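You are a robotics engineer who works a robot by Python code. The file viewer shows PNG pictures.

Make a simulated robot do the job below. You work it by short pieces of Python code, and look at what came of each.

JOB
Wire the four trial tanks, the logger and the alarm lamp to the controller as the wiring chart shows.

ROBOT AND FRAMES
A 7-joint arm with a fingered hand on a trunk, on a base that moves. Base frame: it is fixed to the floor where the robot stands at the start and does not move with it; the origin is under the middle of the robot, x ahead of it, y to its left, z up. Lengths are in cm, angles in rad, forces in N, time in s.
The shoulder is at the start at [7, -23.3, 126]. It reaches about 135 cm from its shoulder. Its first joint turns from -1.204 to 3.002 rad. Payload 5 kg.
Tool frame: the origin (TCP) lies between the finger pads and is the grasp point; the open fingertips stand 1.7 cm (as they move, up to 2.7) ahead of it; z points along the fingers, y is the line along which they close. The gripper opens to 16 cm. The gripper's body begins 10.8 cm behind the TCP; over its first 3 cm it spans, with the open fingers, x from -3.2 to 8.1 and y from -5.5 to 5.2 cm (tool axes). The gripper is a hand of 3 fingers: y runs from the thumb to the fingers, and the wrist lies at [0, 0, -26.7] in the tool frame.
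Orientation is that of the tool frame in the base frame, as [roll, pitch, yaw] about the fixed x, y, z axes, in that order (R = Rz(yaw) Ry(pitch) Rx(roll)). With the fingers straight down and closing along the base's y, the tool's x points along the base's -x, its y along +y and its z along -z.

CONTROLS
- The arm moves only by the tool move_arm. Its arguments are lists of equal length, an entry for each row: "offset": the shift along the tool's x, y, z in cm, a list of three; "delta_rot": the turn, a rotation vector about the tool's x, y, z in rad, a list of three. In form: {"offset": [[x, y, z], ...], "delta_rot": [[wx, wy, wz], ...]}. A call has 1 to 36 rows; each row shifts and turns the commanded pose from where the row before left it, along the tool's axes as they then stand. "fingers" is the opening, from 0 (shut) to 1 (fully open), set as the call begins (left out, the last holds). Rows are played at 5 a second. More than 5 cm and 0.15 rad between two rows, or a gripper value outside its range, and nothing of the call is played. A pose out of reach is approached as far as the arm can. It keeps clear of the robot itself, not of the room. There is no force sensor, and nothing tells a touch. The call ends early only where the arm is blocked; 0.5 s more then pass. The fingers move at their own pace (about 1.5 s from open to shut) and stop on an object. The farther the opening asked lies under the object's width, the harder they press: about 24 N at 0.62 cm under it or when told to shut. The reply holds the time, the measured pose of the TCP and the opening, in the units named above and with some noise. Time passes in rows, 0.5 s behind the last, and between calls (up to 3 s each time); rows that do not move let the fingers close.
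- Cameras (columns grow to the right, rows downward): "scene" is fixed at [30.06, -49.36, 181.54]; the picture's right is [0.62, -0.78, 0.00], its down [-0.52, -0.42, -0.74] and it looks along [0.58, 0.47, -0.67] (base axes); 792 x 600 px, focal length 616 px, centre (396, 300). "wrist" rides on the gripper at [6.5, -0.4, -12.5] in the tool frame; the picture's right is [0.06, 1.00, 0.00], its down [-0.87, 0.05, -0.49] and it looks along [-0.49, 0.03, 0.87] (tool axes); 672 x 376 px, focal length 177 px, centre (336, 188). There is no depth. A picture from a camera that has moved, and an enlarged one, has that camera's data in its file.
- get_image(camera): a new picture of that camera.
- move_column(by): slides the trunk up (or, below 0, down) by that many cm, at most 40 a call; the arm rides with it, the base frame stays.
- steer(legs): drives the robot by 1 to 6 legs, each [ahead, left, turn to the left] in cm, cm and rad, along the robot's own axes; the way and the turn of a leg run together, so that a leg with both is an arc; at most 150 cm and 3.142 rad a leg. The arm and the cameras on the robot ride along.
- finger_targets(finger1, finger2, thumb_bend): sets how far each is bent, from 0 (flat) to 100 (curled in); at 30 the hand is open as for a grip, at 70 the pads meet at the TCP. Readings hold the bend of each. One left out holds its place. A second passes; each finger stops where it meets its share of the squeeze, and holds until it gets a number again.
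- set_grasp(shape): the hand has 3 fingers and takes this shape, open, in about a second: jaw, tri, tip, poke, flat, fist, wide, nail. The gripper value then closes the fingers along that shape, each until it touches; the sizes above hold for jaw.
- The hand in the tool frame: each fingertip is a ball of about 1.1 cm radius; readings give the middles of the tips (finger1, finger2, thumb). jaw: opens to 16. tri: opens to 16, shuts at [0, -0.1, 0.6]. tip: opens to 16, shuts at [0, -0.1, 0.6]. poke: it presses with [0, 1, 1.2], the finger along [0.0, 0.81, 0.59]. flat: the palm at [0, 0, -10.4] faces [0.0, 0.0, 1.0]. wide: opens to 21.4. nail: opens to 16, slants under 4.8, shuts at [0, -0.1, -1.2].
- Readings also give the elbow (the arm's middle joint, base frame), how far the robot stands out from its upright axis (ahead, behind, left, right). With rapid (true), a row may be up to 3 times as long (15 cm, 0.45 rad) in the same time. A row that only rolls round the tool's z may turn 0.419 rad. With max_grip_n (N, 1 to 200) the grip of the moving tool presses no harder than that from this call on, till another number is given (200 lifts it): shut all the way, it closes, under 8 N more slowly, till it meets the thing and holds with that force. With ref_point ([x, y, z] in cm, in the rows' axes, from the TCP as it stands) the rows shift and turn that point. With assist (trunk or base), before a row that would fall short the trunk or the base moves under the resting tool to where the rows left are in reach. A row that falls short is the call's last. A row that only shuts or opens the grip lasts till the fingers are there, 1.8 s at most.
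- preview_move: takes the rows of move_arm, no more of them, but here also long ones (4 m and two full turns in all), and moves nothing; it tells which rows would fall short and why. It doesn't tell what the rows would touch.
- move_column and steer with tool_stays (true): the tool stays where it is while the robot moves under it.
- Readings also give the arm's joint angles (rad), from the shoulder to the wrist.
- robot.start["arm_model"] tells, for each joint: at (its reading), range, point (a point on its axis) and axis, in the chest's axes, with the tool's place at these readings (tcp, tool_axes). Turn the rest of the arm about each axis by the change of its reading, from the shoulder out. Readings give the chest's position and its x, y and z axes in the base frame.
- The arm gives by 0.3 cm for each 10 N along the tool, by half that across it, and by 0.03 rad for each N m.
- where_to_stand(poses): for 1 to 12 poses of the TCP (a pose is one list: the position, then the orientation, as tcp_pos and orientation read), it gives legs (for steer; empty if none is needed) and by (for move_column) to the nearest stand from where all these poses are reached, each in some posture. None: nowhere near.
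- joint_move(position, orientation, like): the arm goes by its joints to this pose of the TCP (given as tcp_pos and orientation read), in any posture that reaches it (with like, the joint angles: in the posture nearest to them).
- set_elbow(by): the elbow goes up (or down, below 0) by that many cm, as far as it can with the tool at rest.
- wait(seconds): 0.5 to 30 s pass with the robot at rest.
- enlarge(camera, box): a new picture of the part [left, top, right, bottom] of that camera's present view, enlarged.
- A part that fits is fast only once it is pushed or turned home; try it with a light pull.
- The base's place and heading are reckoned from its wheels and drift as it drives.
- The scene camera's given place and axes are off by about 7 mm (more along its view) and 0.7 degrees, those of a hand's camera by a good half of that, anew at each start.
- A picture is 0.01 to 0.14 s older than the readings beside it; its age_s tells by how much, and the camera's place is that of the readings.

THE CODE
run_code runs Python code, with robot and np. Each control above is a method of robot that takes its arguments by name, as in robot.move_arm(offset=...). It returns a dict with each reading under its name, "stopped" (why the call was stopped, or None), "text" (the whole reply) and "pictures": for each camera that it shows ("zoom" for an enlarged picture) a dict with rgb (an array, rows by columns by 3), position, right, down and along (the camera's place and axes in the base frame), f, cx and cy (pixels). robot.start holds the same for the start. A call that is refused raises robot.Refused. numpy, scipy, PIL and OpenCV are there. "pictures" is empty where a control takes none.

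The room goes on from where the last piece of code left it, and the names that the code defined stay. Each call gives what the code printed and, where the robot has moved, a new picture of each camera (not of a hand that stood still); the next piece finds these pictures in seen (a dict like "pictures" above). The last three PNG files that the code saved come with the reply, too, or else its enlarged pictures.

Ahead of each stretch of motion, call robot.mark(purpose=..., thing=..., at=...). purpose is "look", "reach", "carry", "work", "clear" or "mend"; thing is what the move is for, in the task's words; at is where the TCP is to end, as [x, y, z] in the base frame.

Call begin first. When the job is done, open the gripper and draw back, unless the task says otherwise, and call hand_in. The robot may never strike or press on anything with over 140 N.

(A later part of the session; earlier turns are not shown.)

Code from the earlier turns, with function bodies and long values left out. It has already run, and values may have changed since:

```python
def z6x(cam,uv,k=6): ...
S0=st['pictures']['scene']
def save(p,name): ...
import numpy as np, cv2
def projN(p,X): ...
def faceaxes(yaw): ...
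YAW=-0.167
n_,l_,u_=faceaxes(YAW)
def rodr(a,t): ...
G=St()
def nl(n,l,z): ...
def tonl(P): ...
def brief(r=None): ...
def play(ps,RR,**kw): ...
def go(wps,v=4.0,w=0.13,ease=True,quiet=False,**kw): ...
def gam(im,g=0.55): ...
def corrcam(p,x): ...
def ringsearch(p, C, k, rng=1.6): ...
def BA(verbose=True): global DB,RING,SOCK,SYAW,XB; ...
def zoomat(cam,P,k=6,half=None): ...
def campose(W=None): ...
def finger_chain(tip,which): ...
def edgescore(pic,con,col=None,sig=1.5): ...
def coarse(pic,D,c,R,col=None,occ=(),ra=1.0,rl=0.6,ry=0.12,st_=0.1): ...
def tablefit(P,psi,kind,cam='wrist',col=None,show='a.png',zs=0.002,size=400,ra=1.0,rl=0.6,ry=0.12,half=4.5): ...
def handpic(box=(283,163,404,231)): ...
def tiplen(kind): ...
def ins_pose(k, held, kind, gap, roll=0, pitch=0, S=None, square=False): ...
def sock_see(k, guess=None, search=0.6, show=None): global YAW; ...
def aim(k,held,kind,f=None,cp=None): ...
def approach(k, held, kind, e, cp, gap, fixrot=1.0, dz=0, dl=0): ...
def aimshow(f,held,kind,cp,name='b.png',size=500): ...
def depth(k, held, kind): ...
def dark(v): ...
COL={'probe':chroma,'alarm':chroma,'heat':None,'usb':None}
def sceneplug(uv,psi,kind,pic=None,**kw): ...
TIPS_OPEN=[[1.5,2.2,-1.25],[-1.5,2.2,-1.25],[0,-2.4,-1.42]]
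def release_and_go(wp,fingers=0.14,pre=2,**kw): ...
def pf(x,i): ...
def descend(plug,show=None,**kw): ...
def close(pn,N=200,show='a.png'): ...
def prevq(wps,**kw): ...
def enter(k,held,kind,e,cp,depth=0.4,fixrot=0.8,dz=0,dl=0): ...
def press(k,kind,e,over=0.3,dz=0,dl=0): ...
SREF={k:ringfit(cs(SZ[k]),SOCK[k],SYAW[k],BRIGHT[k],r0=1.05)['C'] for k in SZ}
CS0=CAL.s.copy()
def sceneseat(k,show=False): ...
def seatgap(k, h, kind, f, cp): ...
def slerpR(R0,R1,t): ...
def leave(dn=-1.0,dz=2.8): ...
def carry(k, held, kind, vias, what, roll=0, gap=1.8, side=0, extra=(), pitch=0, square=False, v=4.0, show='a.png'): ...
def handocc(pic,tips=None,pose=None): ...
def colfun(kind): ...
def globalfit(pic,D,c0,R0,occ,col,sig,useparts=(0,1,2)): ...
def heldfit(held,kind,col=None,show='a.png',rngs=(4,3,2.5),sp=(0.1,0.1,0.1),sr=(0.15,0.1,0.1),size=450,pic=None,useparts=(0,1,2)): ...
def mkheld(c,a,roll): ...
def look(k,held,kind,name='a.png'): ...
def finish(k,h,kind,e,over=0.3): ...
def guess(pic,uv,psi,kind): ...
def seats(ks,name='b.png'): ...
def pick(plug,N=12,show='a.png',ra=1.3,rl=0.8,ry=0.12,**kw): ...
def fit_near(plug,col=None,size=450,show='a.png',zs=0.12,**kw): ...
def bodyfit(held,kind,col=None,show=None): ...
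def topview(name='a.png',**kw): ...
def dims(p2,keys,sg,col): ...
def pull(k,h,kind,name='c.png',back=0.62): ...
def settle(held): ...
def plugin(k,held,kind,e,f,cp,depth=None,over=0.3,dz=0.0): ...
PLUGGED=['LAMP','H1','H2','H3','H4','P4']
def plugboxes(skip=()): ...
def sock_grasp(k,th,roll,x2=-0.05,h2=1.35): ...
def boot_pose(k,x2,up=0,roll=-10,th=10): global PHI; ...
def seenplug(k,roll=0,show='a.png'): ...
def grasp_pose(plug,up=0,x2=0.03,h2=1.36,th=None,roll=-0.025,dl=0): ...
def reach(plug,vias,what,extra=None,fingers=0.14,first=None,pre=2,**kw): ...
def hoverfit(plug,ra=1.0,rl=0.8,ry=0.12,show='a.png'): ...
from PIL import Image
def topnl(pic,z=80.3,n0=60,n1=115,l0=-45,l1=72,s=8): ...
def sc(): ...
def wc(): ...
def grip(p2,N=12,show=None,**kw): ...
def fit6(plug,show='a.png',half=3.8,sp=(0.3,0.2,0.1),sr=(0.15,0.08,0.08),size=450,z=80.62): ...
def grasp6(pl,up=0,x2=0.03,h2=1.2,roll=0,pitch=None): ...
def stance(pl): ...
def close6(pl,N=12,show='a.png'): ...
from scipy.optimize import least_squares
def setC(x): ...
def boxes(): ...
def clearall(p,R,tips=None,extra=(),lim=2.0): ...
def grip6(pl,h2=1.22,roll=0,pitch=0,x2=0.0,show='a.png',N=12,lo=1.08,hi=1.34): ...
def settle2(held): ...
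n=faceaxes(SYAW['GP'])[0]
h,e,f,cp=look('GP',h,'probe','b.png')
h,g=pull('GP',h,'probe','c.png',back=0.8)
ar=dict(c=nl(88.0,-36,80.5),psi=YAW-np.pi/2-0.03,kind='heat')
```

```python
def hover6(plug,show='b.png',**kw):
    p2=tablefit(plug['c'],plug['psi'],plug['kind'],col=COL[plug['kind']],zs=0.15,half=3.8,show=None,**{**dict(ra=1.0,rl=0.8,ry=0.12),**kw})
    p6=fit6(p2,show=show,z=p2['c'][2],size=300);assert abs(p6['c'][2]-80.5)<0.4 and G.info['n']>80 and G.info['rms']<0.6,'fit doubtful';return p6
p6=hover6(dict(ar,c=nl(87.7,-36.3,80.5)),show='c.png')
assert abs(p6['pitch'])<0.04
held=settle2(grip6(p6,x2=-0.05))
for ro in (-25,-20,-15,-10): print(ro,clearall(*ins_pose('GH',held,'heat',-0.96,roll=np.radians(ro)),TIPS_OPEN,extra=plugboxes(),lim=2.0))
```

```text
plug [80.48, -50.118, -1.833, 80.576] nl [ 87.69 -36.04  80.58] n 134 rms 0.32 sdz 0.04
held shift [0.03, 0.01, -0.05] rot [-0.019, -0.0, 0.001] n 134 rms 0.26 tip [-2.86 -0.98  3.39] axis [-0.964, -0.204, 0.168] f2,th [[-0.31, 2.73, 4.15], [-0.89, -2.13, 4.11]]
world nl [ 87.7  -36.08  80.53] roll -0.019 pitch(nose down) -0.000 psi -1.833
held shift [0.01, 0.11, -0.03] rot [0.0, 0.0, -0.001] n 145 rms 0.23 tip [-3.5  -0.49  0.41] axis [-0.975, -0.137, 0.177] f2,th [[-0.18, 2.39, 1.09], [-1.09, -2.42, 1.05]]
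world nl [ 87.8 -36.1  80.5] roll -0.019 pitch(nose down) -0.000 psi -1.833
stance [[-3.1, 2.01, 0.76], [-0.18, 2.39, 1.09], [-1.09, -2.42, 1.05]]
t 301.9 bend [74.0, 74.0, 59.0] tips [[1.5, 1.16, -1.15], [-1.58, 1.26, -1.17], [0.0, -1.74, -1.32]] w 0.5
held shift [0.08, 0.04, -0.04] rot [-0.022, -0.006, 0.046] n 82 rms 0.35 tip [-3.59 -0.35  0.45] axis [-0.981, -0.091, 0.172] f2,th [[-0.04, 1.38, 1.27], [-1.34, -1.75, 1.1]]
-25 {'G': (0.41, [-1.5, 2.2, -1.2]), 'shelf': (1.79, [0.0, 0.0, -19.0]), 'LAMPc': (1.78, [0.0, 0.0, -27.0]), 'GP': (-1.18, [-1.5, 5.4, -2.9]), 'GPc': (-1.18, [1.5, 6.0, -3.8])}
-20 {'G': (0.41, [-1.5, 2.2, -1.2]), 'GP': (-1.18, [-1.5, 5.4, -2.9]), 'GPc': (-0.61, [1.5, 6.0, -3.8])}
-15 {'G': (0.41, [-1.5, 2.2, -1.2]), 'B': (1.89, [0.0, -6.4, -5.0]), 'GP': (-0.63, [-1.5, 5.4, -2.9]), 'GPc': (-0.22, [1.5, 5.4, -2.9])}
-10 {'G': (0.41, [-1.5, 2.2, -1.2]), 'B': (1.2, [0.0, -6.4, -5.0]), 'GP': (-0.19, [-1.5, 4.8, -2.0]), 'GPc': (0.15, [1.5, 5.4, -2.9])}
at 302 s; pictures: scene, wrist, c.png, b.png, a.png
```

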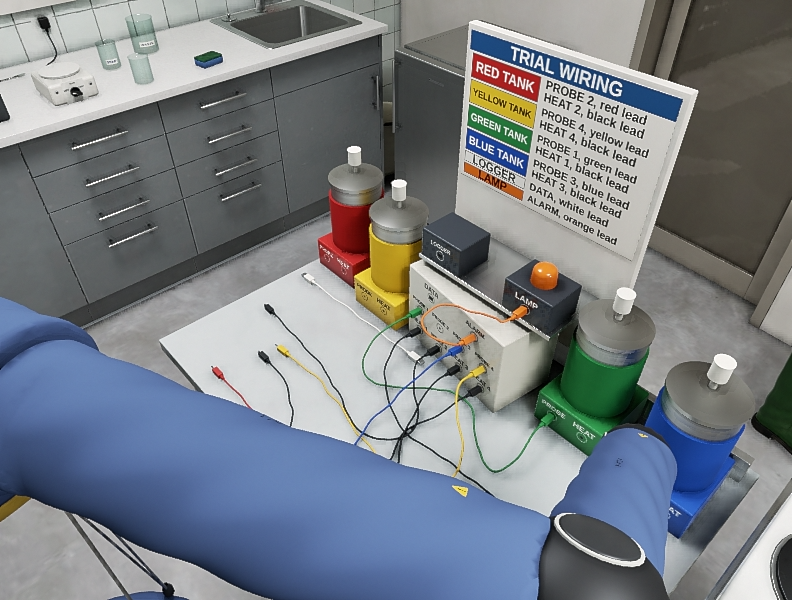

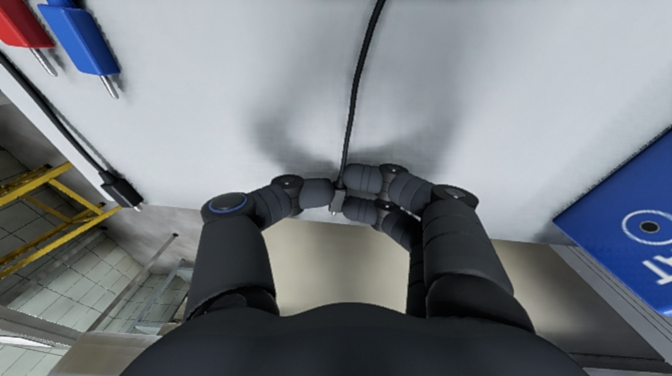

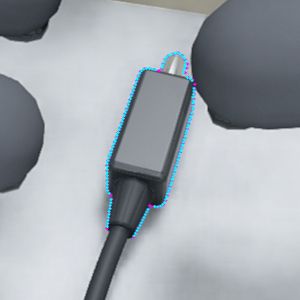

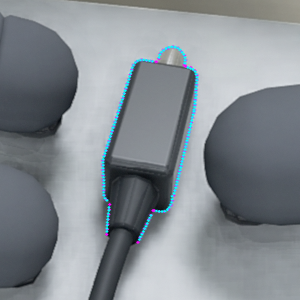

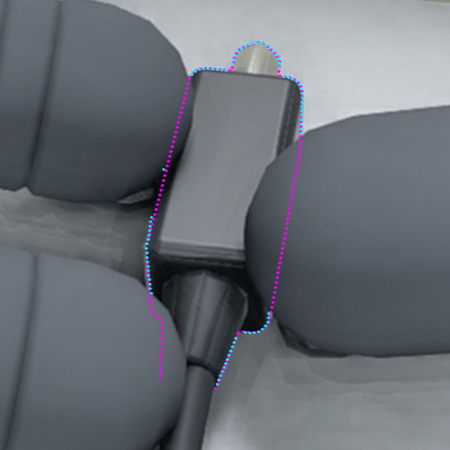

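```python
a=S0['rgb'][380:545,520:740];save(cv2.resize(gam(a,0.7),None,fx=4,fy=4,interpolation=cv2.INTER_CUBIC),'a.png')
c0=corrcam(S0,CS0);im=cv2.resize(gam(a,0.7),None,fx=4,fy=4,interpolation=cv2.INTER_CUBIC)
for nm,lo,hi in boxes():
    if nm in('B','G'):
        print(nm,np.round(lo,1),np.round(hi,1))
        for nn in (lo[0],lo[0]+5):
            for ll in (lo[1],hi[1]):
                for zz in (80,88.4):
                    u,v=(projN(c0,nl(nn,ll,zz))-[520,380])*4;cv2.circle(im,(int(u),int(v)),2,(255,0,255),-1)
save(im,'a.png')
T10=[[1.5,1.9,-1.2],[-1.5,1.9,-1.2],[0,-2.1,-1.35]]
for ro in (-10,-8,-6,-4,-2,0):
    P=ins_pose('GH',held,'heat',-0.96,roll=np.radians(ro));print(ro,{k:v[0] for k,v in clearall(*P,extra=plugboxes(),lim=2.0).items()},{k:v[0] for k,v in clearall(*P,T10,extra=plugboxes(),lim=2.0).items()},{k:v[0] for k,v in clearall(*P,TIPS_OPEN,extra=plugboxes(),lim=2.0).items()})
```

```text
G [111.  -17.9  70. ] [128.1  -2.9  88.4]
B [108.4 -36.6  70. ] [125.5 -21.6  88.4]
-10 {'G': 0.24, 'B': 1.45, 'GP': 0.37, 'GPc': 0.87} {'G': 0.38, 'B': 1.31, 'GP': 0.0, 'GPc': 0.35} {'G': 0.41, 'B': 1.2, 'GP': -0.19, 'GPc': 0.15}
-8 {'G': 0.24, 'B': 1.19, 'GP': 0.55, 'GPc': 1.05} {'G': 0.38, 'B': 1.05, 'GP': 0.19, 'GPc': 0.51} {'G': 0.41, 'B': 0.93, 'GP': -0.08, 'GPc': 0.33}
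-6 {'G': 0.24, 'B': 0.94, 'GP': 0.74, 'GPc': 1.19} {'G': 0.38, 'B': 0.79, 'GP': 0.3, 'GPc': 0.69} {'G': 0.41, 'B': 0.66, 'GP': 0.05, 'GPc': 0.52}
-4 {'G': 0.24, 'B': 0.69, 'GP': 0.93, 'GPc': 1.34} {'G': 0.38, 'B': 0.53, 'GP': 0.43, 'GPc': 0.86} {'G': 0.41, 'B': 0.4, 'GP': 0.19, 'GPc': 0.71}
-2 {'G': 0.24, 'B': 0.45, 'GP': 1.13, 'GPc': 1.49} {'G': 0.38, 'B': 0.29, 'GP': 0.57, 'GPc': 1.05} {'G': 0.41, 'B': 0.15, 'GP': 0.35, 'GPc': 0.81}
0 {'G': 0.24, 'B': 0.23, 'GP': 1.25, 'GPc': 1.65} {'G': 0.38, 'B': 0.06, 'GP': 0.72, 'GPc': 1.18} {'G': 0.41, 'B': -0.08, 'GP': 0.52, 'GPc': 0.93}
at 302 s; pictures: a.png
```

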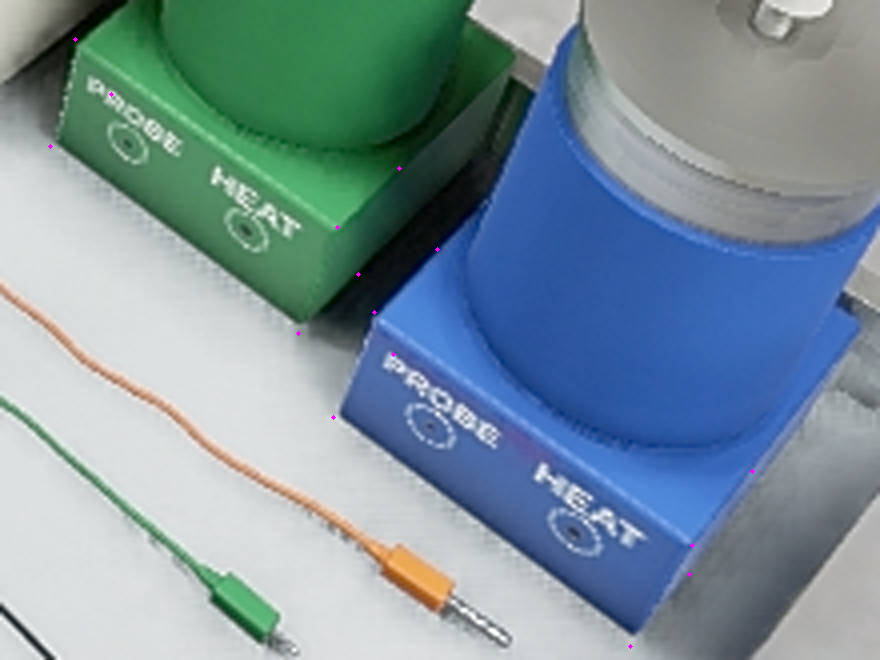

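```python
held,e,f,cp=carry('GH',held,'heat',[(88.5,-28,86.5,0.45),(95,-16.5,87,0.95)],'black lead of HEAT 1',roll=-5,side=0,extra=plugboxes())
print(clearall(*ins_pose('GH',held,'heat',-0.96,roll=np.radians(-5)),extra=plugboxes(),lim=2.0))
```

```text
home (0.24, 'G', [-1.6, 1.3, -1.2])
path (1.21, 'GPc', [-1.6, 4.6, -2.8])
t 309.8 stop None tcp [101.95 -31.35  83.91] nl [105.74 -13.97  83.91] err [ 0.17 -0.09  0.3 ] rerr [0.001, -0.003, 0.002] w 0.31 bend [74.0, 73.0, 59.0] 
  tips [[1.54, 0.99, -1.21], [-1.45, 1.28, -1.18], [0.02, -1.54, -1.3]] q [1.569, 1.038, -2.162, 1.51, -0.869, -0.159, 0.557] elb [62.37, -40.0, 143.5]
held shift [-0.03, 0.06, -0.16] rot [-0.136, 0.044, 0.018] n 64 rms 0.31 tip [-3.49 -0.24  0.82] axis [-0.969, -0.062, 0.238] f2,th [[-0.19, 0.99, 1.74], [-1.47, -1.78, 0.83]]
GH ring n 90 rms 0.001 ell [-0.005, -0.0] seen-map [ 0.14 -0.11 -0.08] | socket-tip (gap,left,up) [ 1.89 -0.16  0.22] axis [0.999, 0.006, -0.044]
{'G': (0.4, [-1.4, 1.3, -1.2]), 'B': (0.96, [0.0, -6.0, -5.0]), 'GP': (0.95, [-1.4, 4.7, -2.8]), 'GPc': (1.42, [1.5, 4.4, -2.8])}
at 310 s; pictures: scene, wrist, a.png
```

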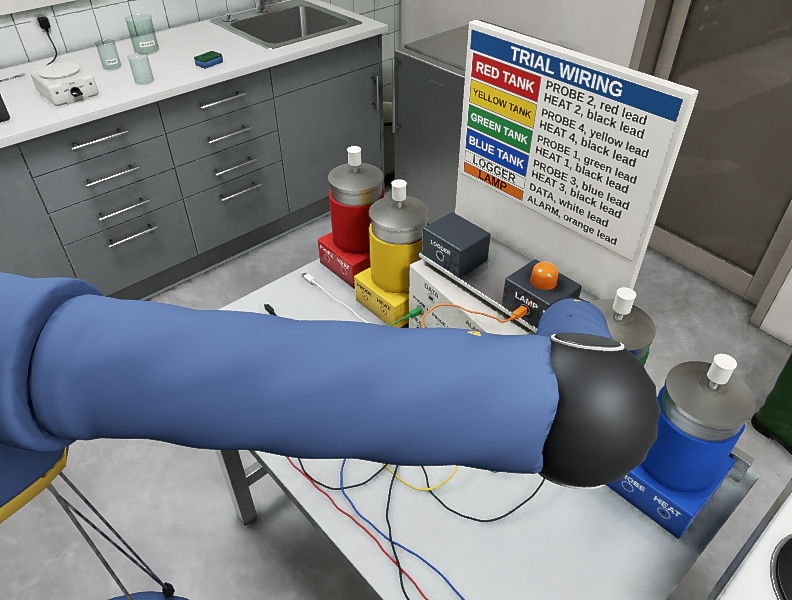

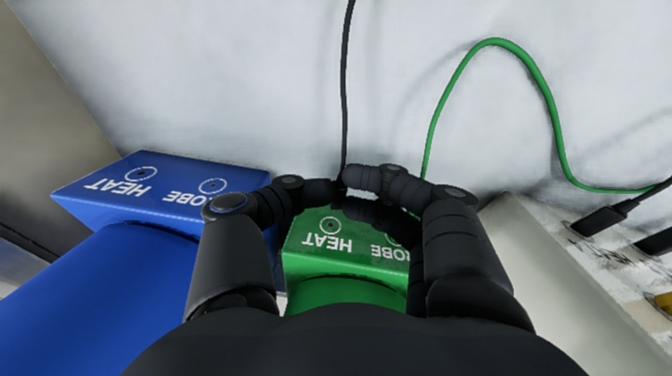

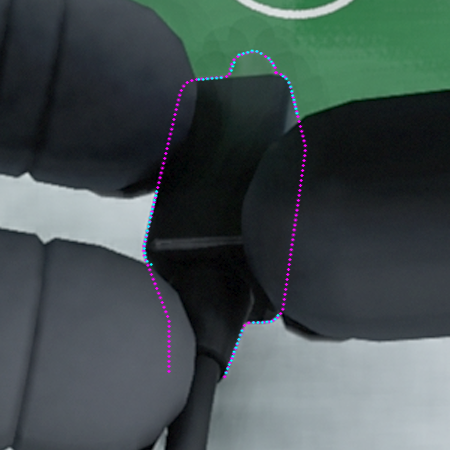

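```python
def finish(k,h,kind,e,over=0.3):
    press(k,kind,e,over=over,dz=0.7*np.clip(e[2],-0.15,0.15),dl=0.7*np.clip(e[1],-0.15,0.15))
    h,e,f,cp=look(k,h,kind,None);g=seatgap(k,h,kind,f,cp);G.h=h;back=0.62
    if 0.14<=g<0.45 and ((np.array(G.r['fingertips'][1])-h[0])@h[1])[0]<0.32:
        n=faceaxes(SYAW[k])[0];go([(G.p+(g+0.1)*n,G.R)],v=0.16);back=0.78
        h,e,f,cp=look(k,h,kind,None);g=seatgap(k,h,kind,f,cp);G.h=h
    assert g<0.14,'not home'
    h,g=pull(k,h,kind,'c.png',back=back);G.h=h;return h,g
h,g=plugin('GH',held,'heat',e,f,cp,over=0.35)
```

```text
t 311.7 stop None tcp [104.15 -31.89  83.8 ] nl [108.   -14.13  83.8 ] err [ 0.21 -0.13  0.1 ] rerr [0.003, 0.0, 0.008] w 0.31 bend [74.0, 73.0, 60.0] 
  tips [[1.54, 0.99, -1.21], [-1.45, 1.28, -1.18], [0.02, -1.54, -1.3]] q [1.557, 1.025, -2.15, 1.473, -0.845, -0.164, 0.538] elb [63.07, -39.65, 143.06]
held shift [-0.02, 0.02, -0.01] rot [0.023, 0.01, 0.017] n 48 rms 0.39 tip [-3.47 -0.19  0.87] axis [-0.967, -0.047, 0.252] f2,th [[-0.18, 1.01, 1.73], [-1.49, -1.76, 0.87]]
GH ring n 47 rms 0.005 ell [] seen-map [ 0.2  -0.17 -0.14] | socket-tip (gap,left,up) [-0.21 -0.01  0.1 ] axis [0.999, 0.02, -0.028]
t 313.3 stop None tcp [104.8  -31.97  83.89] nl [108.66 -14.1   83.89] err [-0.22 -0.02  0.11] rerr [0.003, 0.005, 0.009] w 0.18 bend [74.0, 73.0, 60.0] 
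  tips [[1.54, 0.99, -1.21], [-1.45, 1.28, -1.18], [0.02, -1.54, -1.3]] q [1.553, 1.011, -2.145, 1.449, -0.848, -0.148, 0.532] elb [63.59, -39.4, 143.22]
held shift [-0.01, 0.02, -0.0] rot [0.053, -0.0, 0.009] n 39 rms 0.32 tip [-3.46 -0.15  0.88] axis [-0.967, -0.039, 0.253] f2,th [[-0.16, 1.08, 1.67], [-1.5, -1.71, 0.96]]
GH ring n 29 rms 0.003 ell [] seen-map [ 0.26 -0.11 -0.02] | socket-tip (gap,left,up) [-0.93 -0.04  0.03] axis [0.999, 0.027, -0.033]
  GAP 0.03
t 314.8 stop None tcp [104.82 -31.8   84.02] nl [108.65 -13.93  84.02] err [0.41 0.05 0.24] rerr [0.003, -0.001, 0.008] w 0.18 bend [74.0, 73.0, 60.0] 
  tips [[1.53, 1.03, -1.08], [-1.46, 1.15, -0.96], [0.02, -1.54, -1.3]] q [1.555, 1.018, -2.142, 1.461, -0.848, -0.159, 0.534] elb [63.15, -39.5, 142.96]
held shift [-0.16, -0.01, -0.0] rot [0.087, 0.0, 0.013] n 41 rms 0.43 tip [-3.45 -0.13  0.88] axis [-0.967, -0.026, 0.255] f2,th [[-0.06, 1.12, 1.36], [-1.51, -1.6, 1.11]]
GH ring n 28 rms 0.002 ell [] seen-map [ 0.14 -0.18 -0.09] | socket-tip (gap,left,up) [-0.92 -0.15 -0.02] axis [0.999, 0.04, -0.031]
  GAP -0.02
at 315 s; pictures: scene, wrist, b.png, c.png
```

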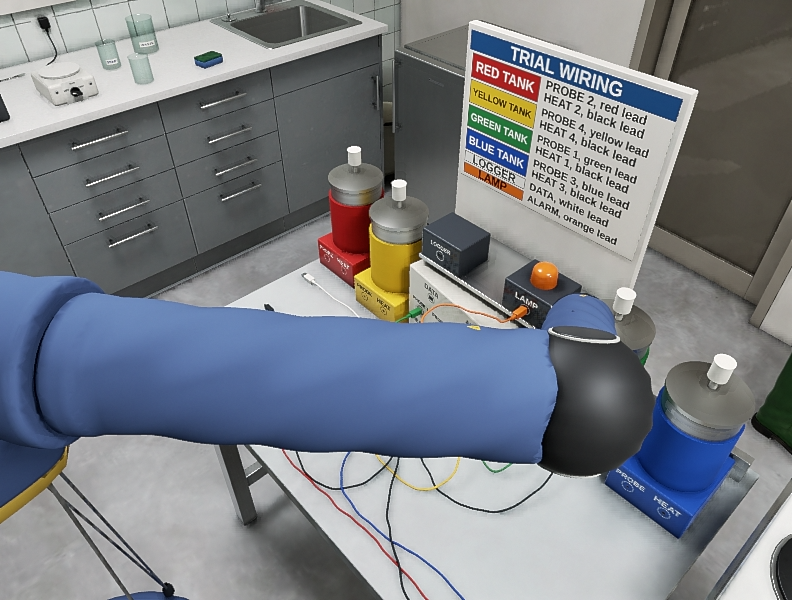

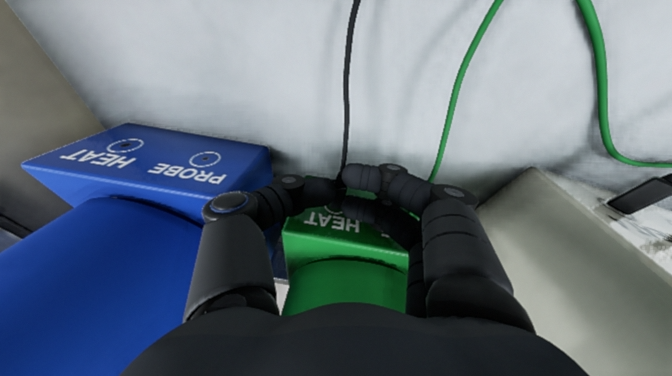

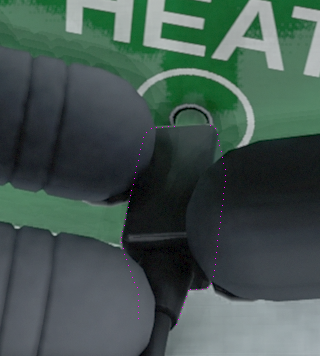

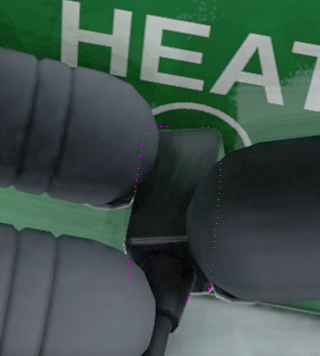

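```python
PLUGGED.append('GH');G.last='GH'
dr=dict(c=nl(67.4,-38.6,80.6),psi=YAW-np.pi/2+0.03,kind='heat')
reach(dr,[(100,-15,91,0.1),(76,-31,90,0.8)],'black lead of HEAT 3, free plug',fingers=0.12)
save(topnl(wc(),n0=60,n1=85,l0=-46,l1=-18,s=20),'a.png');save(gam(zoomat('wrist',dr['c'],half=5)['rgb'],0.7)[::-1,::-1],'b.png');seats(['GP','GH'],'c.png')
```

```text
path (0.33, 'GP', [-1.5, 4.8, -2.0]) grasp (7.0, 'counter', [-1.5, 2.2, -1.2])
t 321.0 stop None tcp [ 60.4  -48.38  83.51] nl [ 67.6  -37.67  83.51] err [ 0.32 -0.18  0.32] rerr [-0.003, 0.002, 0.005] w 1.93 bend [71.0, 71.0, 56.0] 
  tips [[1.54, 2.04, -1.2], [-1.54, 1.99, -1.22], [0.02, -2.24, -1.26]] q [1.564, 1.7, -2.189, 1.881, -1.016, -0.356, 1.702] elb [26.95, -49.5, 144.04]
GP gap 0.03 roll -0.04 pitch 0.007 yaw 0.002 n 73 rms 0.31
GH gap -0.04 roll -0.23 pitch 0.008 yaw 0.005 n 68 rms 0.31
at 321 s; pictures: scene, wrist, a.png, b.png, c.png
```

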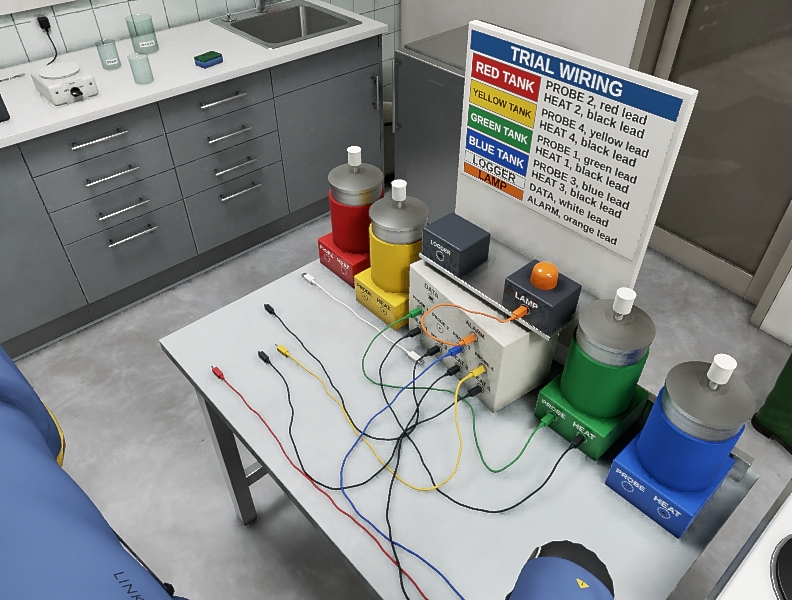

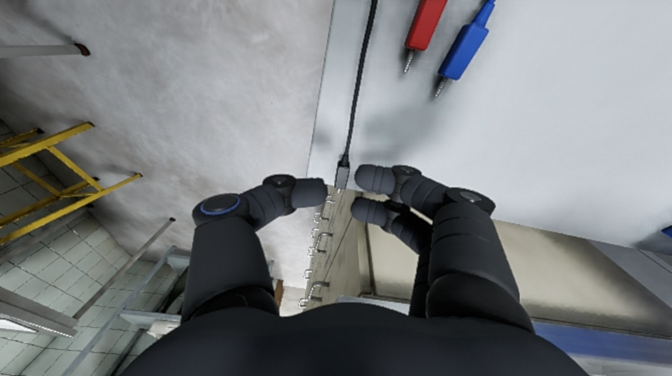

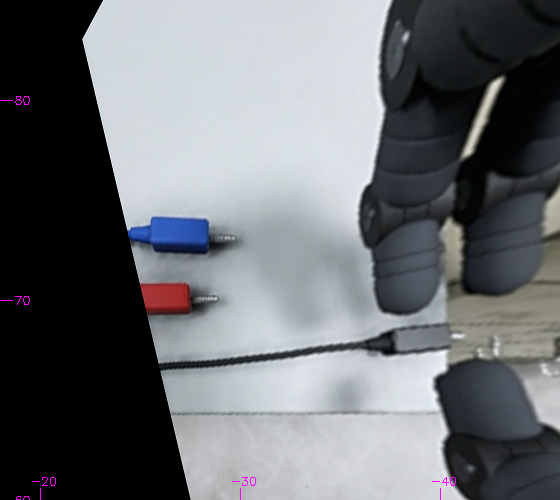

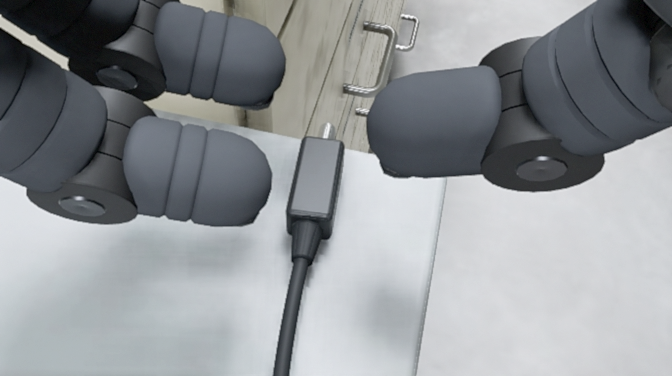

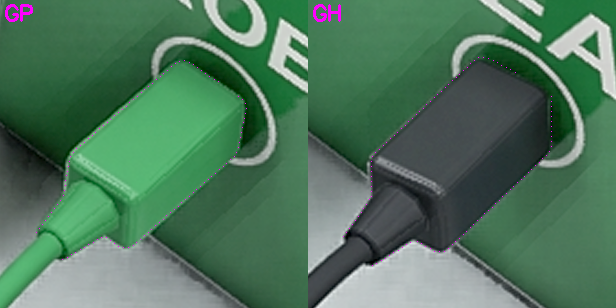

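```python
def scenering(k,rng=1.0):
    pic=corrcam(z6x('scene',projN(corrcam(S0,CS0),SREF[k])),CS0)
    global YAW
    y0=YAW;YAW=SYAW[k]
    try: f=ringsearch(pic,SREF[k],k,rng)
    finally: YAW=y0
    return pic,f
obs={}
for k in ('P2','DATA','P4','P3','H3','H4','H2','H1','P1','ALARM'):
    pic,f=scenering(k,0.6)
    if f is None: print(k,None);continue
    print(k,f['n'],'%.3f'%f['rms'],'r %.2f'%f['r'],tonl(f['C'])-tonl(SREF[k]))
    if f['n']>35 and abs(f['r']-RING)<0.08: obs[k]=(pic,projN(pic,f['C']))
def res(x):
    setC(x);return np.concatenate([projN(p,SREF[k])-uv for k,(p,uv) in obs.items()])
s=least_squares(res,G.cx,loss='soft_l1');print(s.x.round(3).tolist(),res(s.x).round(1).tolist(),list(obs))
save(np.vstack([np.hstack([sceneseat(k) for k in ks]) for ks in (['H1','H2','H3','H4'],['P1','P3','P4','ALARM'])]),'a.png')
p6=hover6(dict(dr,c=nl(68.1,-38.7,80.6),psi=YAW-np.pi/2+0.1),show='c.png')
br=tablefit(nl(73.2,-27,80.6),YAW-np.pi/2-0.03,'probe',zs=0.15,half=4,show=None)
rr=tablefit(nl(70.1,-26.1,80.6),YAW-np.pi/2,'probe',zs=0.15,half=4,show=None)
z=robot.enlarge(camera='scene',box=[395,270,555,391])['pictures']['zoom'];save(gam(z['rgb'],0.7),'b.png')
```

```text
P2 90 0.004 r 1.04 [-0.01 -0.07  0.25]
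DATA 90 0.004 r 1.04 [-0.01 -0.1   0.25]
P4 68 0.005 r 1.04 [0.   0.04 0.14]
P3 40 0.007 r 1.06 [0.   0.02 0.19]
H3 59 0.005 r 1.04 [-0.   -0.01  0.2 ]
H4 61 0.005 r 1.04 [0.   0.04 0.15]
H2 59 0.006 r 1.04 [-0.01 -0.06  0.26]
H1 59 0.005 r 1.05 [-0.02 -0.13  0.31]
P1 62 0.005 r 1.04 [-0.02 -0.13  0.29]
ALARM 66 0.004 r 1.05 [0.   0.01 0.16]
[-1.289, 1.46, -0.112] [-0.1, 0.0, -0.1, -0.1, -0.1, -0.1, 0.4, 0.3, -0.0, -0.0, -0.1, -0.0, -0.0, -0.0, 0.0, -0.0, 0.0, -0.1, -0.1, -0.0] ['P2', 'DATA', 'P4', 'P3', 'H3', 'H4', 'H2', 'H1', 'P1', 'ALARM']
H1 gap 0.02 roll 0.03 pitch 0.005 yaw 0.013 n 66 rms 0.16
H2 gap 0.02 roll -0.22 pitch -0.012 yaw 0.031 n 70 rms 0.27
H3 gap 0.03 roll -0.19 pitch -0.012 yaw 0.023 n 71 rms 0.21
H4 gap 0.03 roll -0.59 pitch -0.004 yaw 0.012 n 74 rms 0.16
P1 gap 0.02 roll -0.27 pitch -0.006 yaw 0.014 n 68 rms 0.43
P3 gap 0.01 roll -0.33 pitch 0.007 yaw 0.012 n 66 rms 0.22
P4 gap 0.02 roll 0.75 pitch 0.005 yaw 0.014 n 77 rms 0.22
ALARM gap 0.03 roll -0.70 pitch 0.009 yaw -0.001 n 75 rms 0.24
plug [60.61, -49.269, -1.639, 80.577] nl [ 67.96 -38.51  80.58] n 136 rms 0.33 sdz 0.04
held shift [0.0, -0.0, 0.0] rot [-0.012, 0.022, 0.002] n 134 rms 0.29 tip [-2.79  0.14  3.6 ] axis [-0.978, -0.071, 0.196] f2,th [[0.06, 1.77, 4.44], [-1.17, -2.57, 4.25]]
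world nl [ 67.96 -38.51  80.58] roll -0.012 pitch(nose down) 0.022 psi -1.637
plug [67.553, -38.791, -1.784, 80.593] nl [ 73.06 -27.02  80.59] n 219 rms 0.36 sdz 0.03
plug [64.613, -37.375, -1.721, 80.651] nl [ 69.93 -26.12  80.65] n 142 rms 0.25 sdz 0.05
at 321 s; pictures: a.png, c.png, b.png
```

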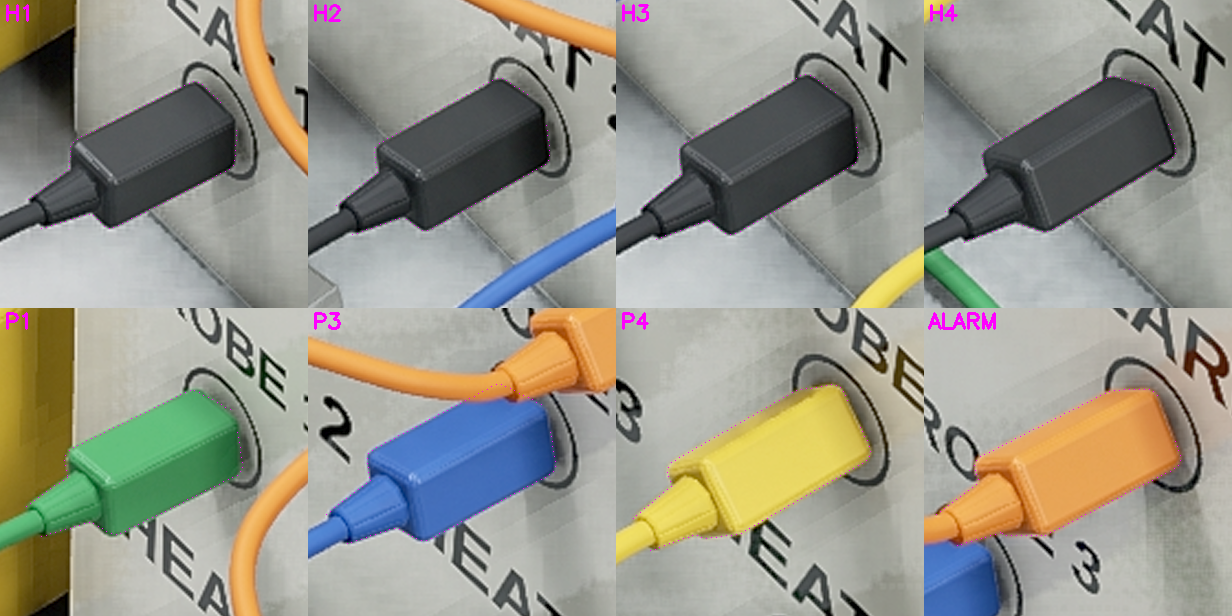

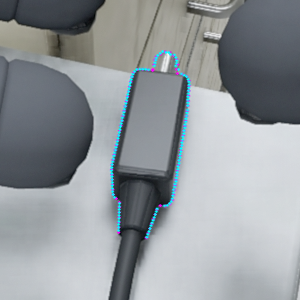

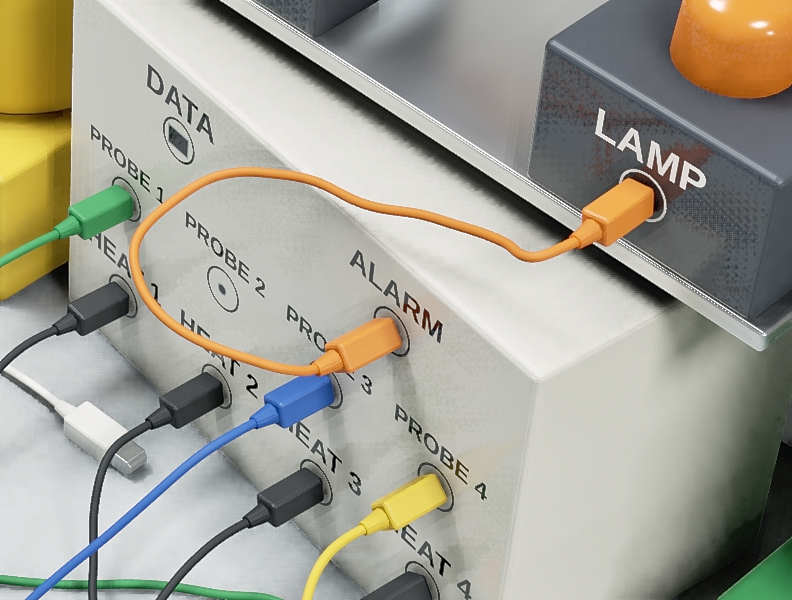

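```python
held=settle2(grip6(p6,x2=0.05,h2=1.24))
for ro in (-5,0,5): print(ro,clearall(*ins_pose('BH',held,'heat',-0.96,roll=np.radians(ro)),TIPS_OPEN,extra=plugboxes(),lim=5.0))
```

```text
held shift [0.32, 0.07, -0.38] rot [0.064, -0.019, 0.0] n 130 rms 0.52 tip [-3.58 -0.46  0.74] axis [-0.976, -0.134, 0.174] f2,th [[-0.3, 2.23, 1.4], [-1.27, -2.17, 1.51]]
world nl [ 68.06 -38.81  80.19] roll 0.052 pitch(nose down) 0.003 psi -1.637
stance [[-3.31, 1.83, 0.87], [-0.3, 2.23, 1.4], [-1.27, -2.17, 1.51]]
held shift [-0.03, -0.0, -0.02] rot [-0.009, -0.007, 0.0] n 140 rms 0.55 tip [-3.32 -0.53  0.52] axis [-0.977, -0.135, 0.166] f2,th [[-0.01, 2.31, 1.27], [-0.97, -2.09, 1.34]]
world nl [ 68.05 -38.78  80.17] roll 0.043 pitch(nose down) -0.004 psi -1.637
stance [[-2.99, 1.81, 0.87], [-0.01, 2.31, 1.27], [-0.97, -2.09, 1.34]]
t 324.9 bend [74.0, 73.0, 59.0] tips [[1.42, 1.3, -1.3], [-1.48, 1.42, -1.2], [0.04, -1.48, -1.35]] w 0.7
held shift [-0.28, 0.22, 0.28] rot [-0.101, -0.018, 0.034] n 72 rms 0.49 tip [-3.14 -0.21  0.15] axis [-0.984, -0.102, 0.149] f2,th [[0.36, 1.4, 1.14], [-0.86, -1.64, 0.95]]
-5 {'B': (-0.12, [-1.5, 2.2, -1.2]), 'Bcyl': (2.16, [0.0, 0.0, -19.0])}
0 {'B': (-0.12, [-1.5, 2.2, -1.2]), 'Bcyl': (2.13, [0.0, 0.0, -19.0])}
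5 {'B': (-0.12, [-1.5, 2.2, -1.2]), 'Bcyl': (2.11, [0.0, 0.0, -19.0])}
at 325 s; pictures: scene, wrist, b.png, a.png
```

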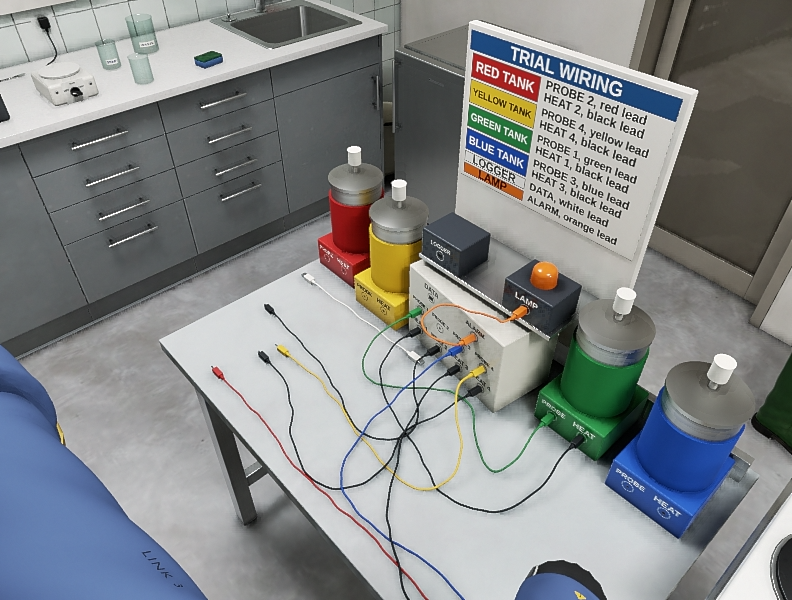

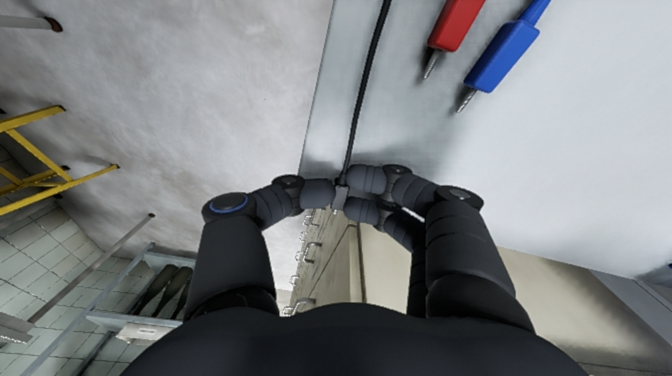

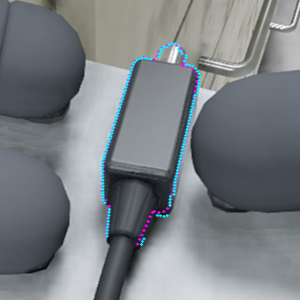

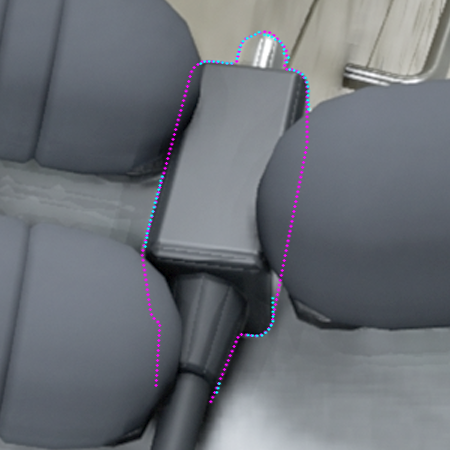

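```python
cp=campose();a=cp[1]@held[1][:,0];a[2]=0;d=-0.42*a+0.1*u_
robot.mark(purpose='mend',thing='black lead of HEAT 3: shift the grip back 4 mm',at=list(G.p+d))
play([G.p]*2+[G.p+d*t for t in (0.3,0.7,1.0)],[G.R]*5,fingers=0.11,max_grip_n=200);brief()
pl=dict(p6,c=p6['c']+nl(0.2,0,0));pl=fit6(pl,half=3.3,z=80.52,sp=(0.12,0.25,0.06),sr=(0.02,0.01,0.05),show='b.png',size=450);stance(pl)
```

```text
t 327.0 stop None tcp [ 60.92 -48.21  80.36] nl [ 68.09 -37.41  80.36] err [ 0.43 -0.14  0.52] rerr [0.005, -0.0, 0.002] w 1.75 bend [71.0, 71.0, 57.0] 
  tips [[1.5, 1.99, -1.06], [-1.49, 1.92, -1.24], [-0.03, -2.04, -1.31]] q [1.51, 1.653, -2.227, 1.843, -0.901, -0.347, 1.628] elb [29.71, -49.74, 143.94]
held shift [0.02, 0.08, -0.03] rot [0.074, -0.01, 0.052] n 136 rms 0.54 tip [-3.53 -0.23  0.4 ] axis [-0.98, -0.087, 0.181] f2,th [[-0.12, 2.04, 1.08], [-1.22, -2.03, 1.23]]
world nl [ 68.25 -38.57  80.49] roll 0.063 pitch(nose down) 0.011 psi -1.585
stance [[-3.02, 1.79, 0.38], [-0.12, 2.04, 1.08], [-1.22, -2.03, 1.23]]
at 327 s; pictures: scene, wrist, b.png
```

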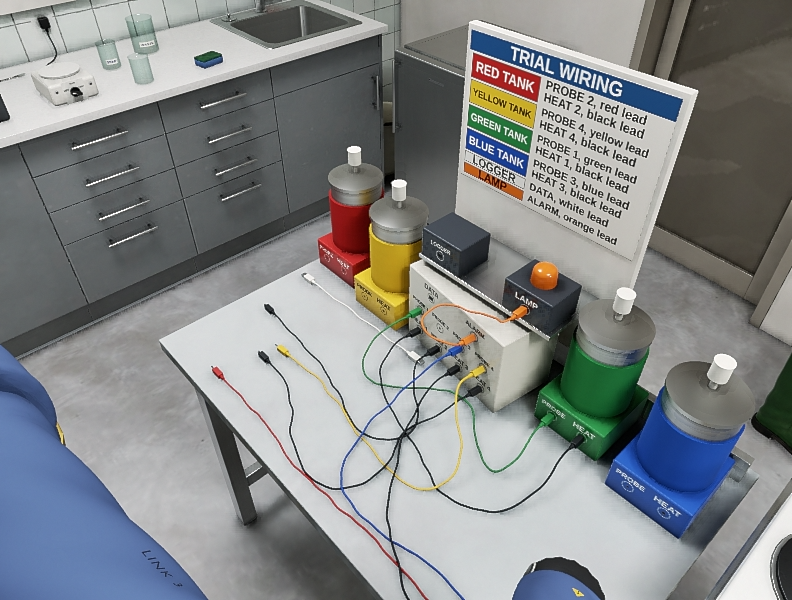

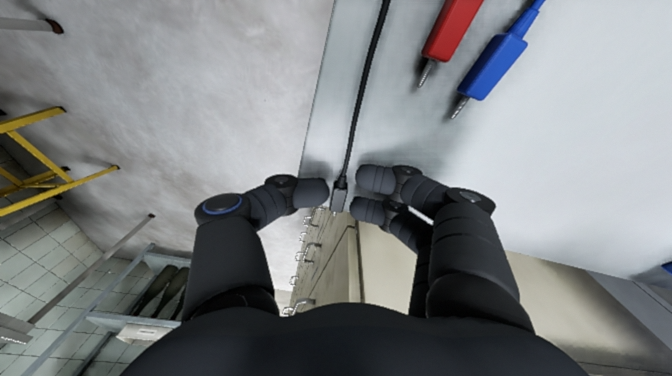

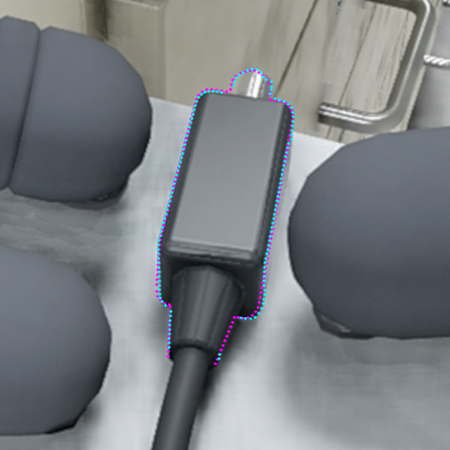

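```python
ims=[]
for zz in (80.2,80.35,80.5):
    q=fit6(pl,half=3.3,z=zz,sp=(0.12,0.1,0.01),sr=(0.05,0.02,0.05),show='b.png',size=420);stance(q);ims.append(np.array(Image.open('b.png')))
q=fit6(pl,half=3.3,z=80.35,sp=(0.3,0.1,0.3),sr=(0.05,0.02,0.05),show=None);stance(q)
save(np.hstack(ims),'b.png')
```

```text
held shift [0.02, 0.02, 0.0] rot [-0.03, -0.018, -0.008] n 133 rms 0.49 tip [-3.75 -0.23  0.69] axis [-0.982, -0.096, 0.163] f2,th [[-0.38, 1.97, 1.43], [-1.45, -2.11, 1.48]]
world nl [ 68.33 -38.83  80.2 ] roll 0.033 pitch(nose down) -0.007 psi -1.594
stance [[-3.3, 1.73, 0.77], [-0.38, 1.97, 1.43], [-1.45, -2.11, 1.48]]
held shift [-0.02, 0.01, 0.0] rot [-0.011, -0.018, -0.002] n 137 rms 0.55 tip [-3.62 -0.22  0.51] axis [-0.983, -0.09, 0.163] f2,th [[-0.21, 2.02, 1.24], [-1.3, -2.06, 1.37]]
world nl [ 68.29 -38.67  80.35] roll 0.053 pitch(nose down) -0.007 psi -1.588
stance [[-3.12, 1.77, 0.59], [-0.21, 2.02, 1.24], [-1.3, -2.06, 1.37]]
held shift [-0.02, -0.02, 0.01] rot [-0.06, -0.008, -0.006] n 136 rms 0.33 tip [-3.5  -0.27  0.36] axis [-0.981, -0.094, 0.173] f2,th [[-0.09, 1.99, 1.18], [-1.16, -2.09, 1.09]]
world nl [ 68.22 -38.54  80.51] roll 0.004 pitch(nose down) 0.003 psi -1.592
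stance [[-3.0, 1.77, 0.49], [-0.09, 1.99, 1.18], [-1.16, -2.09, 1.09]]
held shift [-0.03, 0.01, 0.01] rot [-0.01, -0.016, -0.002] n 138 rms 0.55 tip [-3.61 -0.22  0.5 ] axis [-0.982, -0.09, 0.165] f2,th [[-0.2, 2.02, 1.22], [-1.29, -2.06, 1.35]]
world nl [ 68.28 -38.66  80.36] roll 0.054 pitch(nose down) -0.005 psi -1.588
stance [[-3.12, 1.77, 0.57], [-0.2, 2.02, 1.22], [-1.29, -2.06, 1.35]]
at 327 s; pictures: b.png
```

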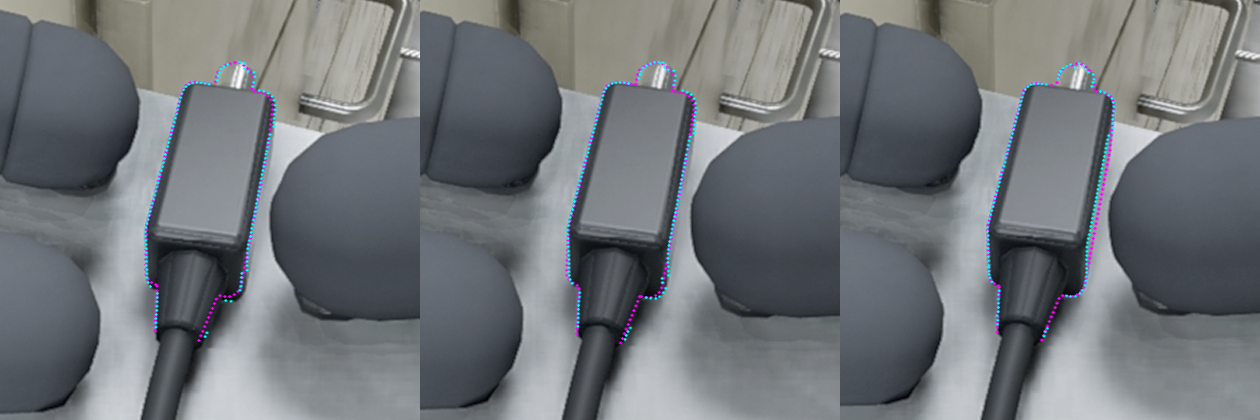

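```python
pl=fit6(pl,half=3.3,z=80.5,sp=(0.12,0.1,0.01),sr=(0.05,0.02,0.05),show=None)
held=settle2(close6(pl,show='b.png'))
assert ((np.array(G.r['fingertips'][1])-held[0])@held[1])[0]<0.2
held,e,f,cp=carry('BH',held,'heat',[(69.5,-36.5,90,0.1),(81,-34,91.5,0.6),(94,-32.8,88,0.97)],'black lead of HEAT 3',roll=0,side=0,extra=plugboxes())
```

```text
held shift [-0.02, -0.02, 0.01] rot [-0.06, -0.008, -0.006] n 136 rms 0.33 tip [-3.5  -0.27  0.36] axis [-0.98, -0.094, 0.173] f2,th [[-0.09, 1.99, 1.18], [-1.16, -2.09, 1.09]]
world nl [ 68.22 -38.54  80.51] roll 0.003 pitch(nose down) 0.003 psi -1.592
t 328.1 bend [75.0, 73.0, 58.0] tips [[1.53, 0.91, -1.11], [-1.49, 1.5, -1.19], [0.02, -1.91, -1.31]] w 0.73
held shift [0.04, -0.01, 0.11] rot [-0.009, 0.022, 0.122] n 111 rms 0.39 tip [-3.55  0.01  0.31] axis [-0.981, 0.029, 0.193] f2,th [[0.09, 1.58, 1.04], [-1.51, -1.79, 0.93]]
home (0.04, 'B', [-1.5, 4.2, -1.9])
path (2.96, 'B', [-1.5, 4.2, -1.9])
t 332.6 stop None tcp [ 96.58 -49.35  83.63] nl [103.44 -32.61  83.63] err [ 0.37 -0.07  0.22] rerr [0.002, 0.002, 0.004] w 0.37 bend [75.0, 73.0, 59.0] 
  tips [[1.46, 1.01, -1.28], [-1.54, 1.34, -1.07], [0.03, -1.68, -1.31]] q [1.419, 1.244, -1.979, 1.316, -0.813, 0.024, 0.314] elb [52.04, -45.13, 141.75]
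held shift [-0.01, 0.05, 0.01] rot [0.076, -0.115, -0.073] n 58 rms 0.60 tip [-3.56 -0.06  0.13] axis [-0.995, -0.02, 0.098] f2,th [[0.21, 1.36, 0.99], [-1.32, -1.69, 1.09]]
BH ring n 90 rms 0.001 ell [-0.004, 0.0] seen-map [ 0.05 -0.07 -0.13] | socket-tip (gap,left,up) [ 1.73 -0.03 -0.32] axis [0.991, -0.067, 0.116]
at 333 s; pictures: scene, wrist, b.png, a.png
```

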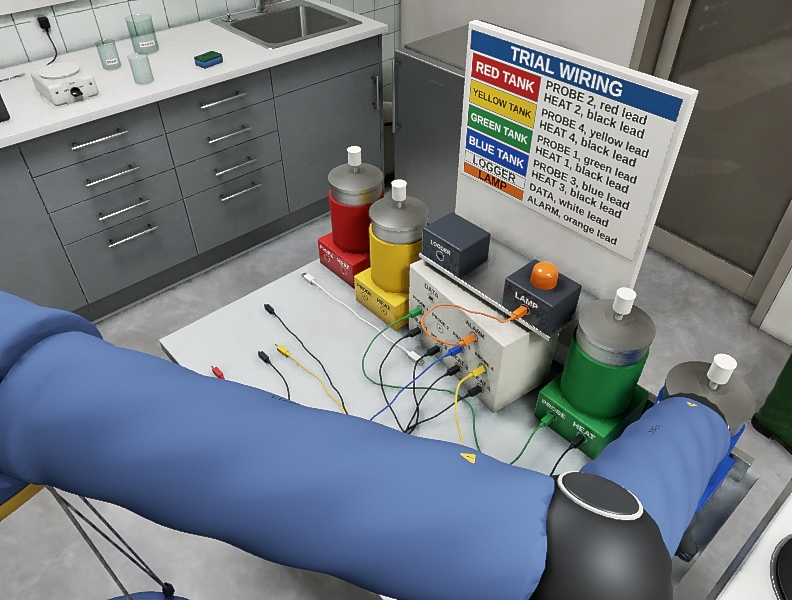

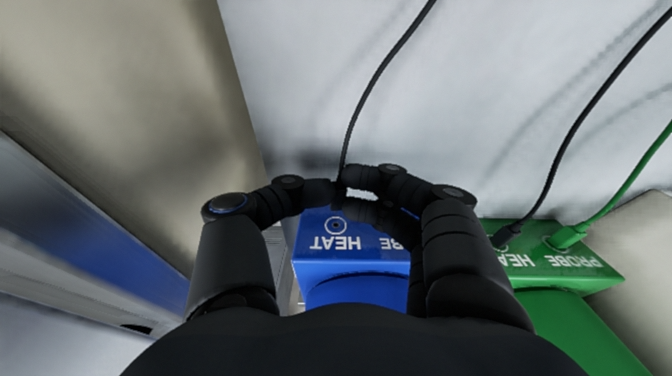

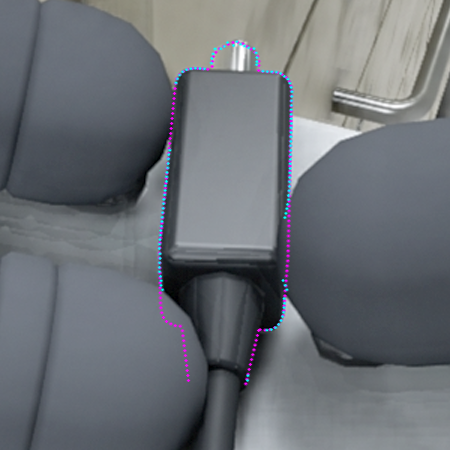

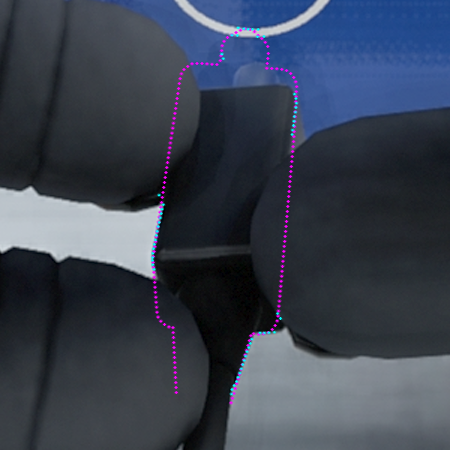

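```python
def mkheld(tip,ax,roll,kind):
    ax=np.array(ax,float);ax/=np.linalg.norm(ax);up=-np.array([0,0,1.]);up-=ax*(up@ax);up/=np.linalg.norm(up)
    R=np.c_[ax,np.cross(up,ax),up]@rodr([1,0,0],roll);return np.array(tip)-ax*tiplen(kind),R
best=[];ims=[]
for ro in (-0.2,-0.35,-0.5):
    hq=heldfit(mkheld([-3.45,-0.3,0.85],[-0.97,-0.06,0.25],ro,'heat'),'heat',sp=(0.1,0.1,0.1),sr=(0.1,0.05,0.06),show='b.png',size=420);best.append((G.info['rms']/G.info['n'],hq,dict(G.info)));ims.append(np.array(Image.open('b.png')))
save(np.hstack(ims),'b.png');save(gam(handpic((305,172,375,222))['rgb'],0.5)[::-1,::-1],'a.png')
_,held,G.info=min(best,key=lambda x:x[0]);e,f,cp=aim('BH',held,'heat')
```

```text
held shift [0.11, 0.07, 0.06] rot [-0.044, -0.02, 0.009] n 64 rms 0.30 tip [-3.58 -0.2   0.8 ] axis [-0.971, -0.047, 0.232] f2,th [[-0.13, 1.08, 1.63], [-1.57, -1.9, 0.8]]
held shift [0.11, 0.06, 0.06] rot [0.104, -0.021, 0.007] n 64 rms 0.30 tip [-3.58 -0.2   0.8 ] axis [-0.972, -0.048, 0.232] f2,th [[-0.13, 1.08, 1.63], [-1.57, -1.9, 0.8]]
held shift [0.11, 0.05, 0.07] rot [0.253, -0.021, 0.005] n 64 rms 0.30 tip [-3.58 -0.2   0.8 ] axis [-0.972, -0.047, 0.232] f2,th [[-0.13, 1.08, 1.63], [-1.57, -1.9, 0.8]]
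BH ring n 90 rms 0.001 ell [-0.004, 0.0] seen-map [ 0.05 -0.07 -0.13] | socket-tip (gap,left,up) [1.57 0.12 0.33] axis [0.995, -0.093, -0.02]
at 333 s; pictures: b.png, a.png
```

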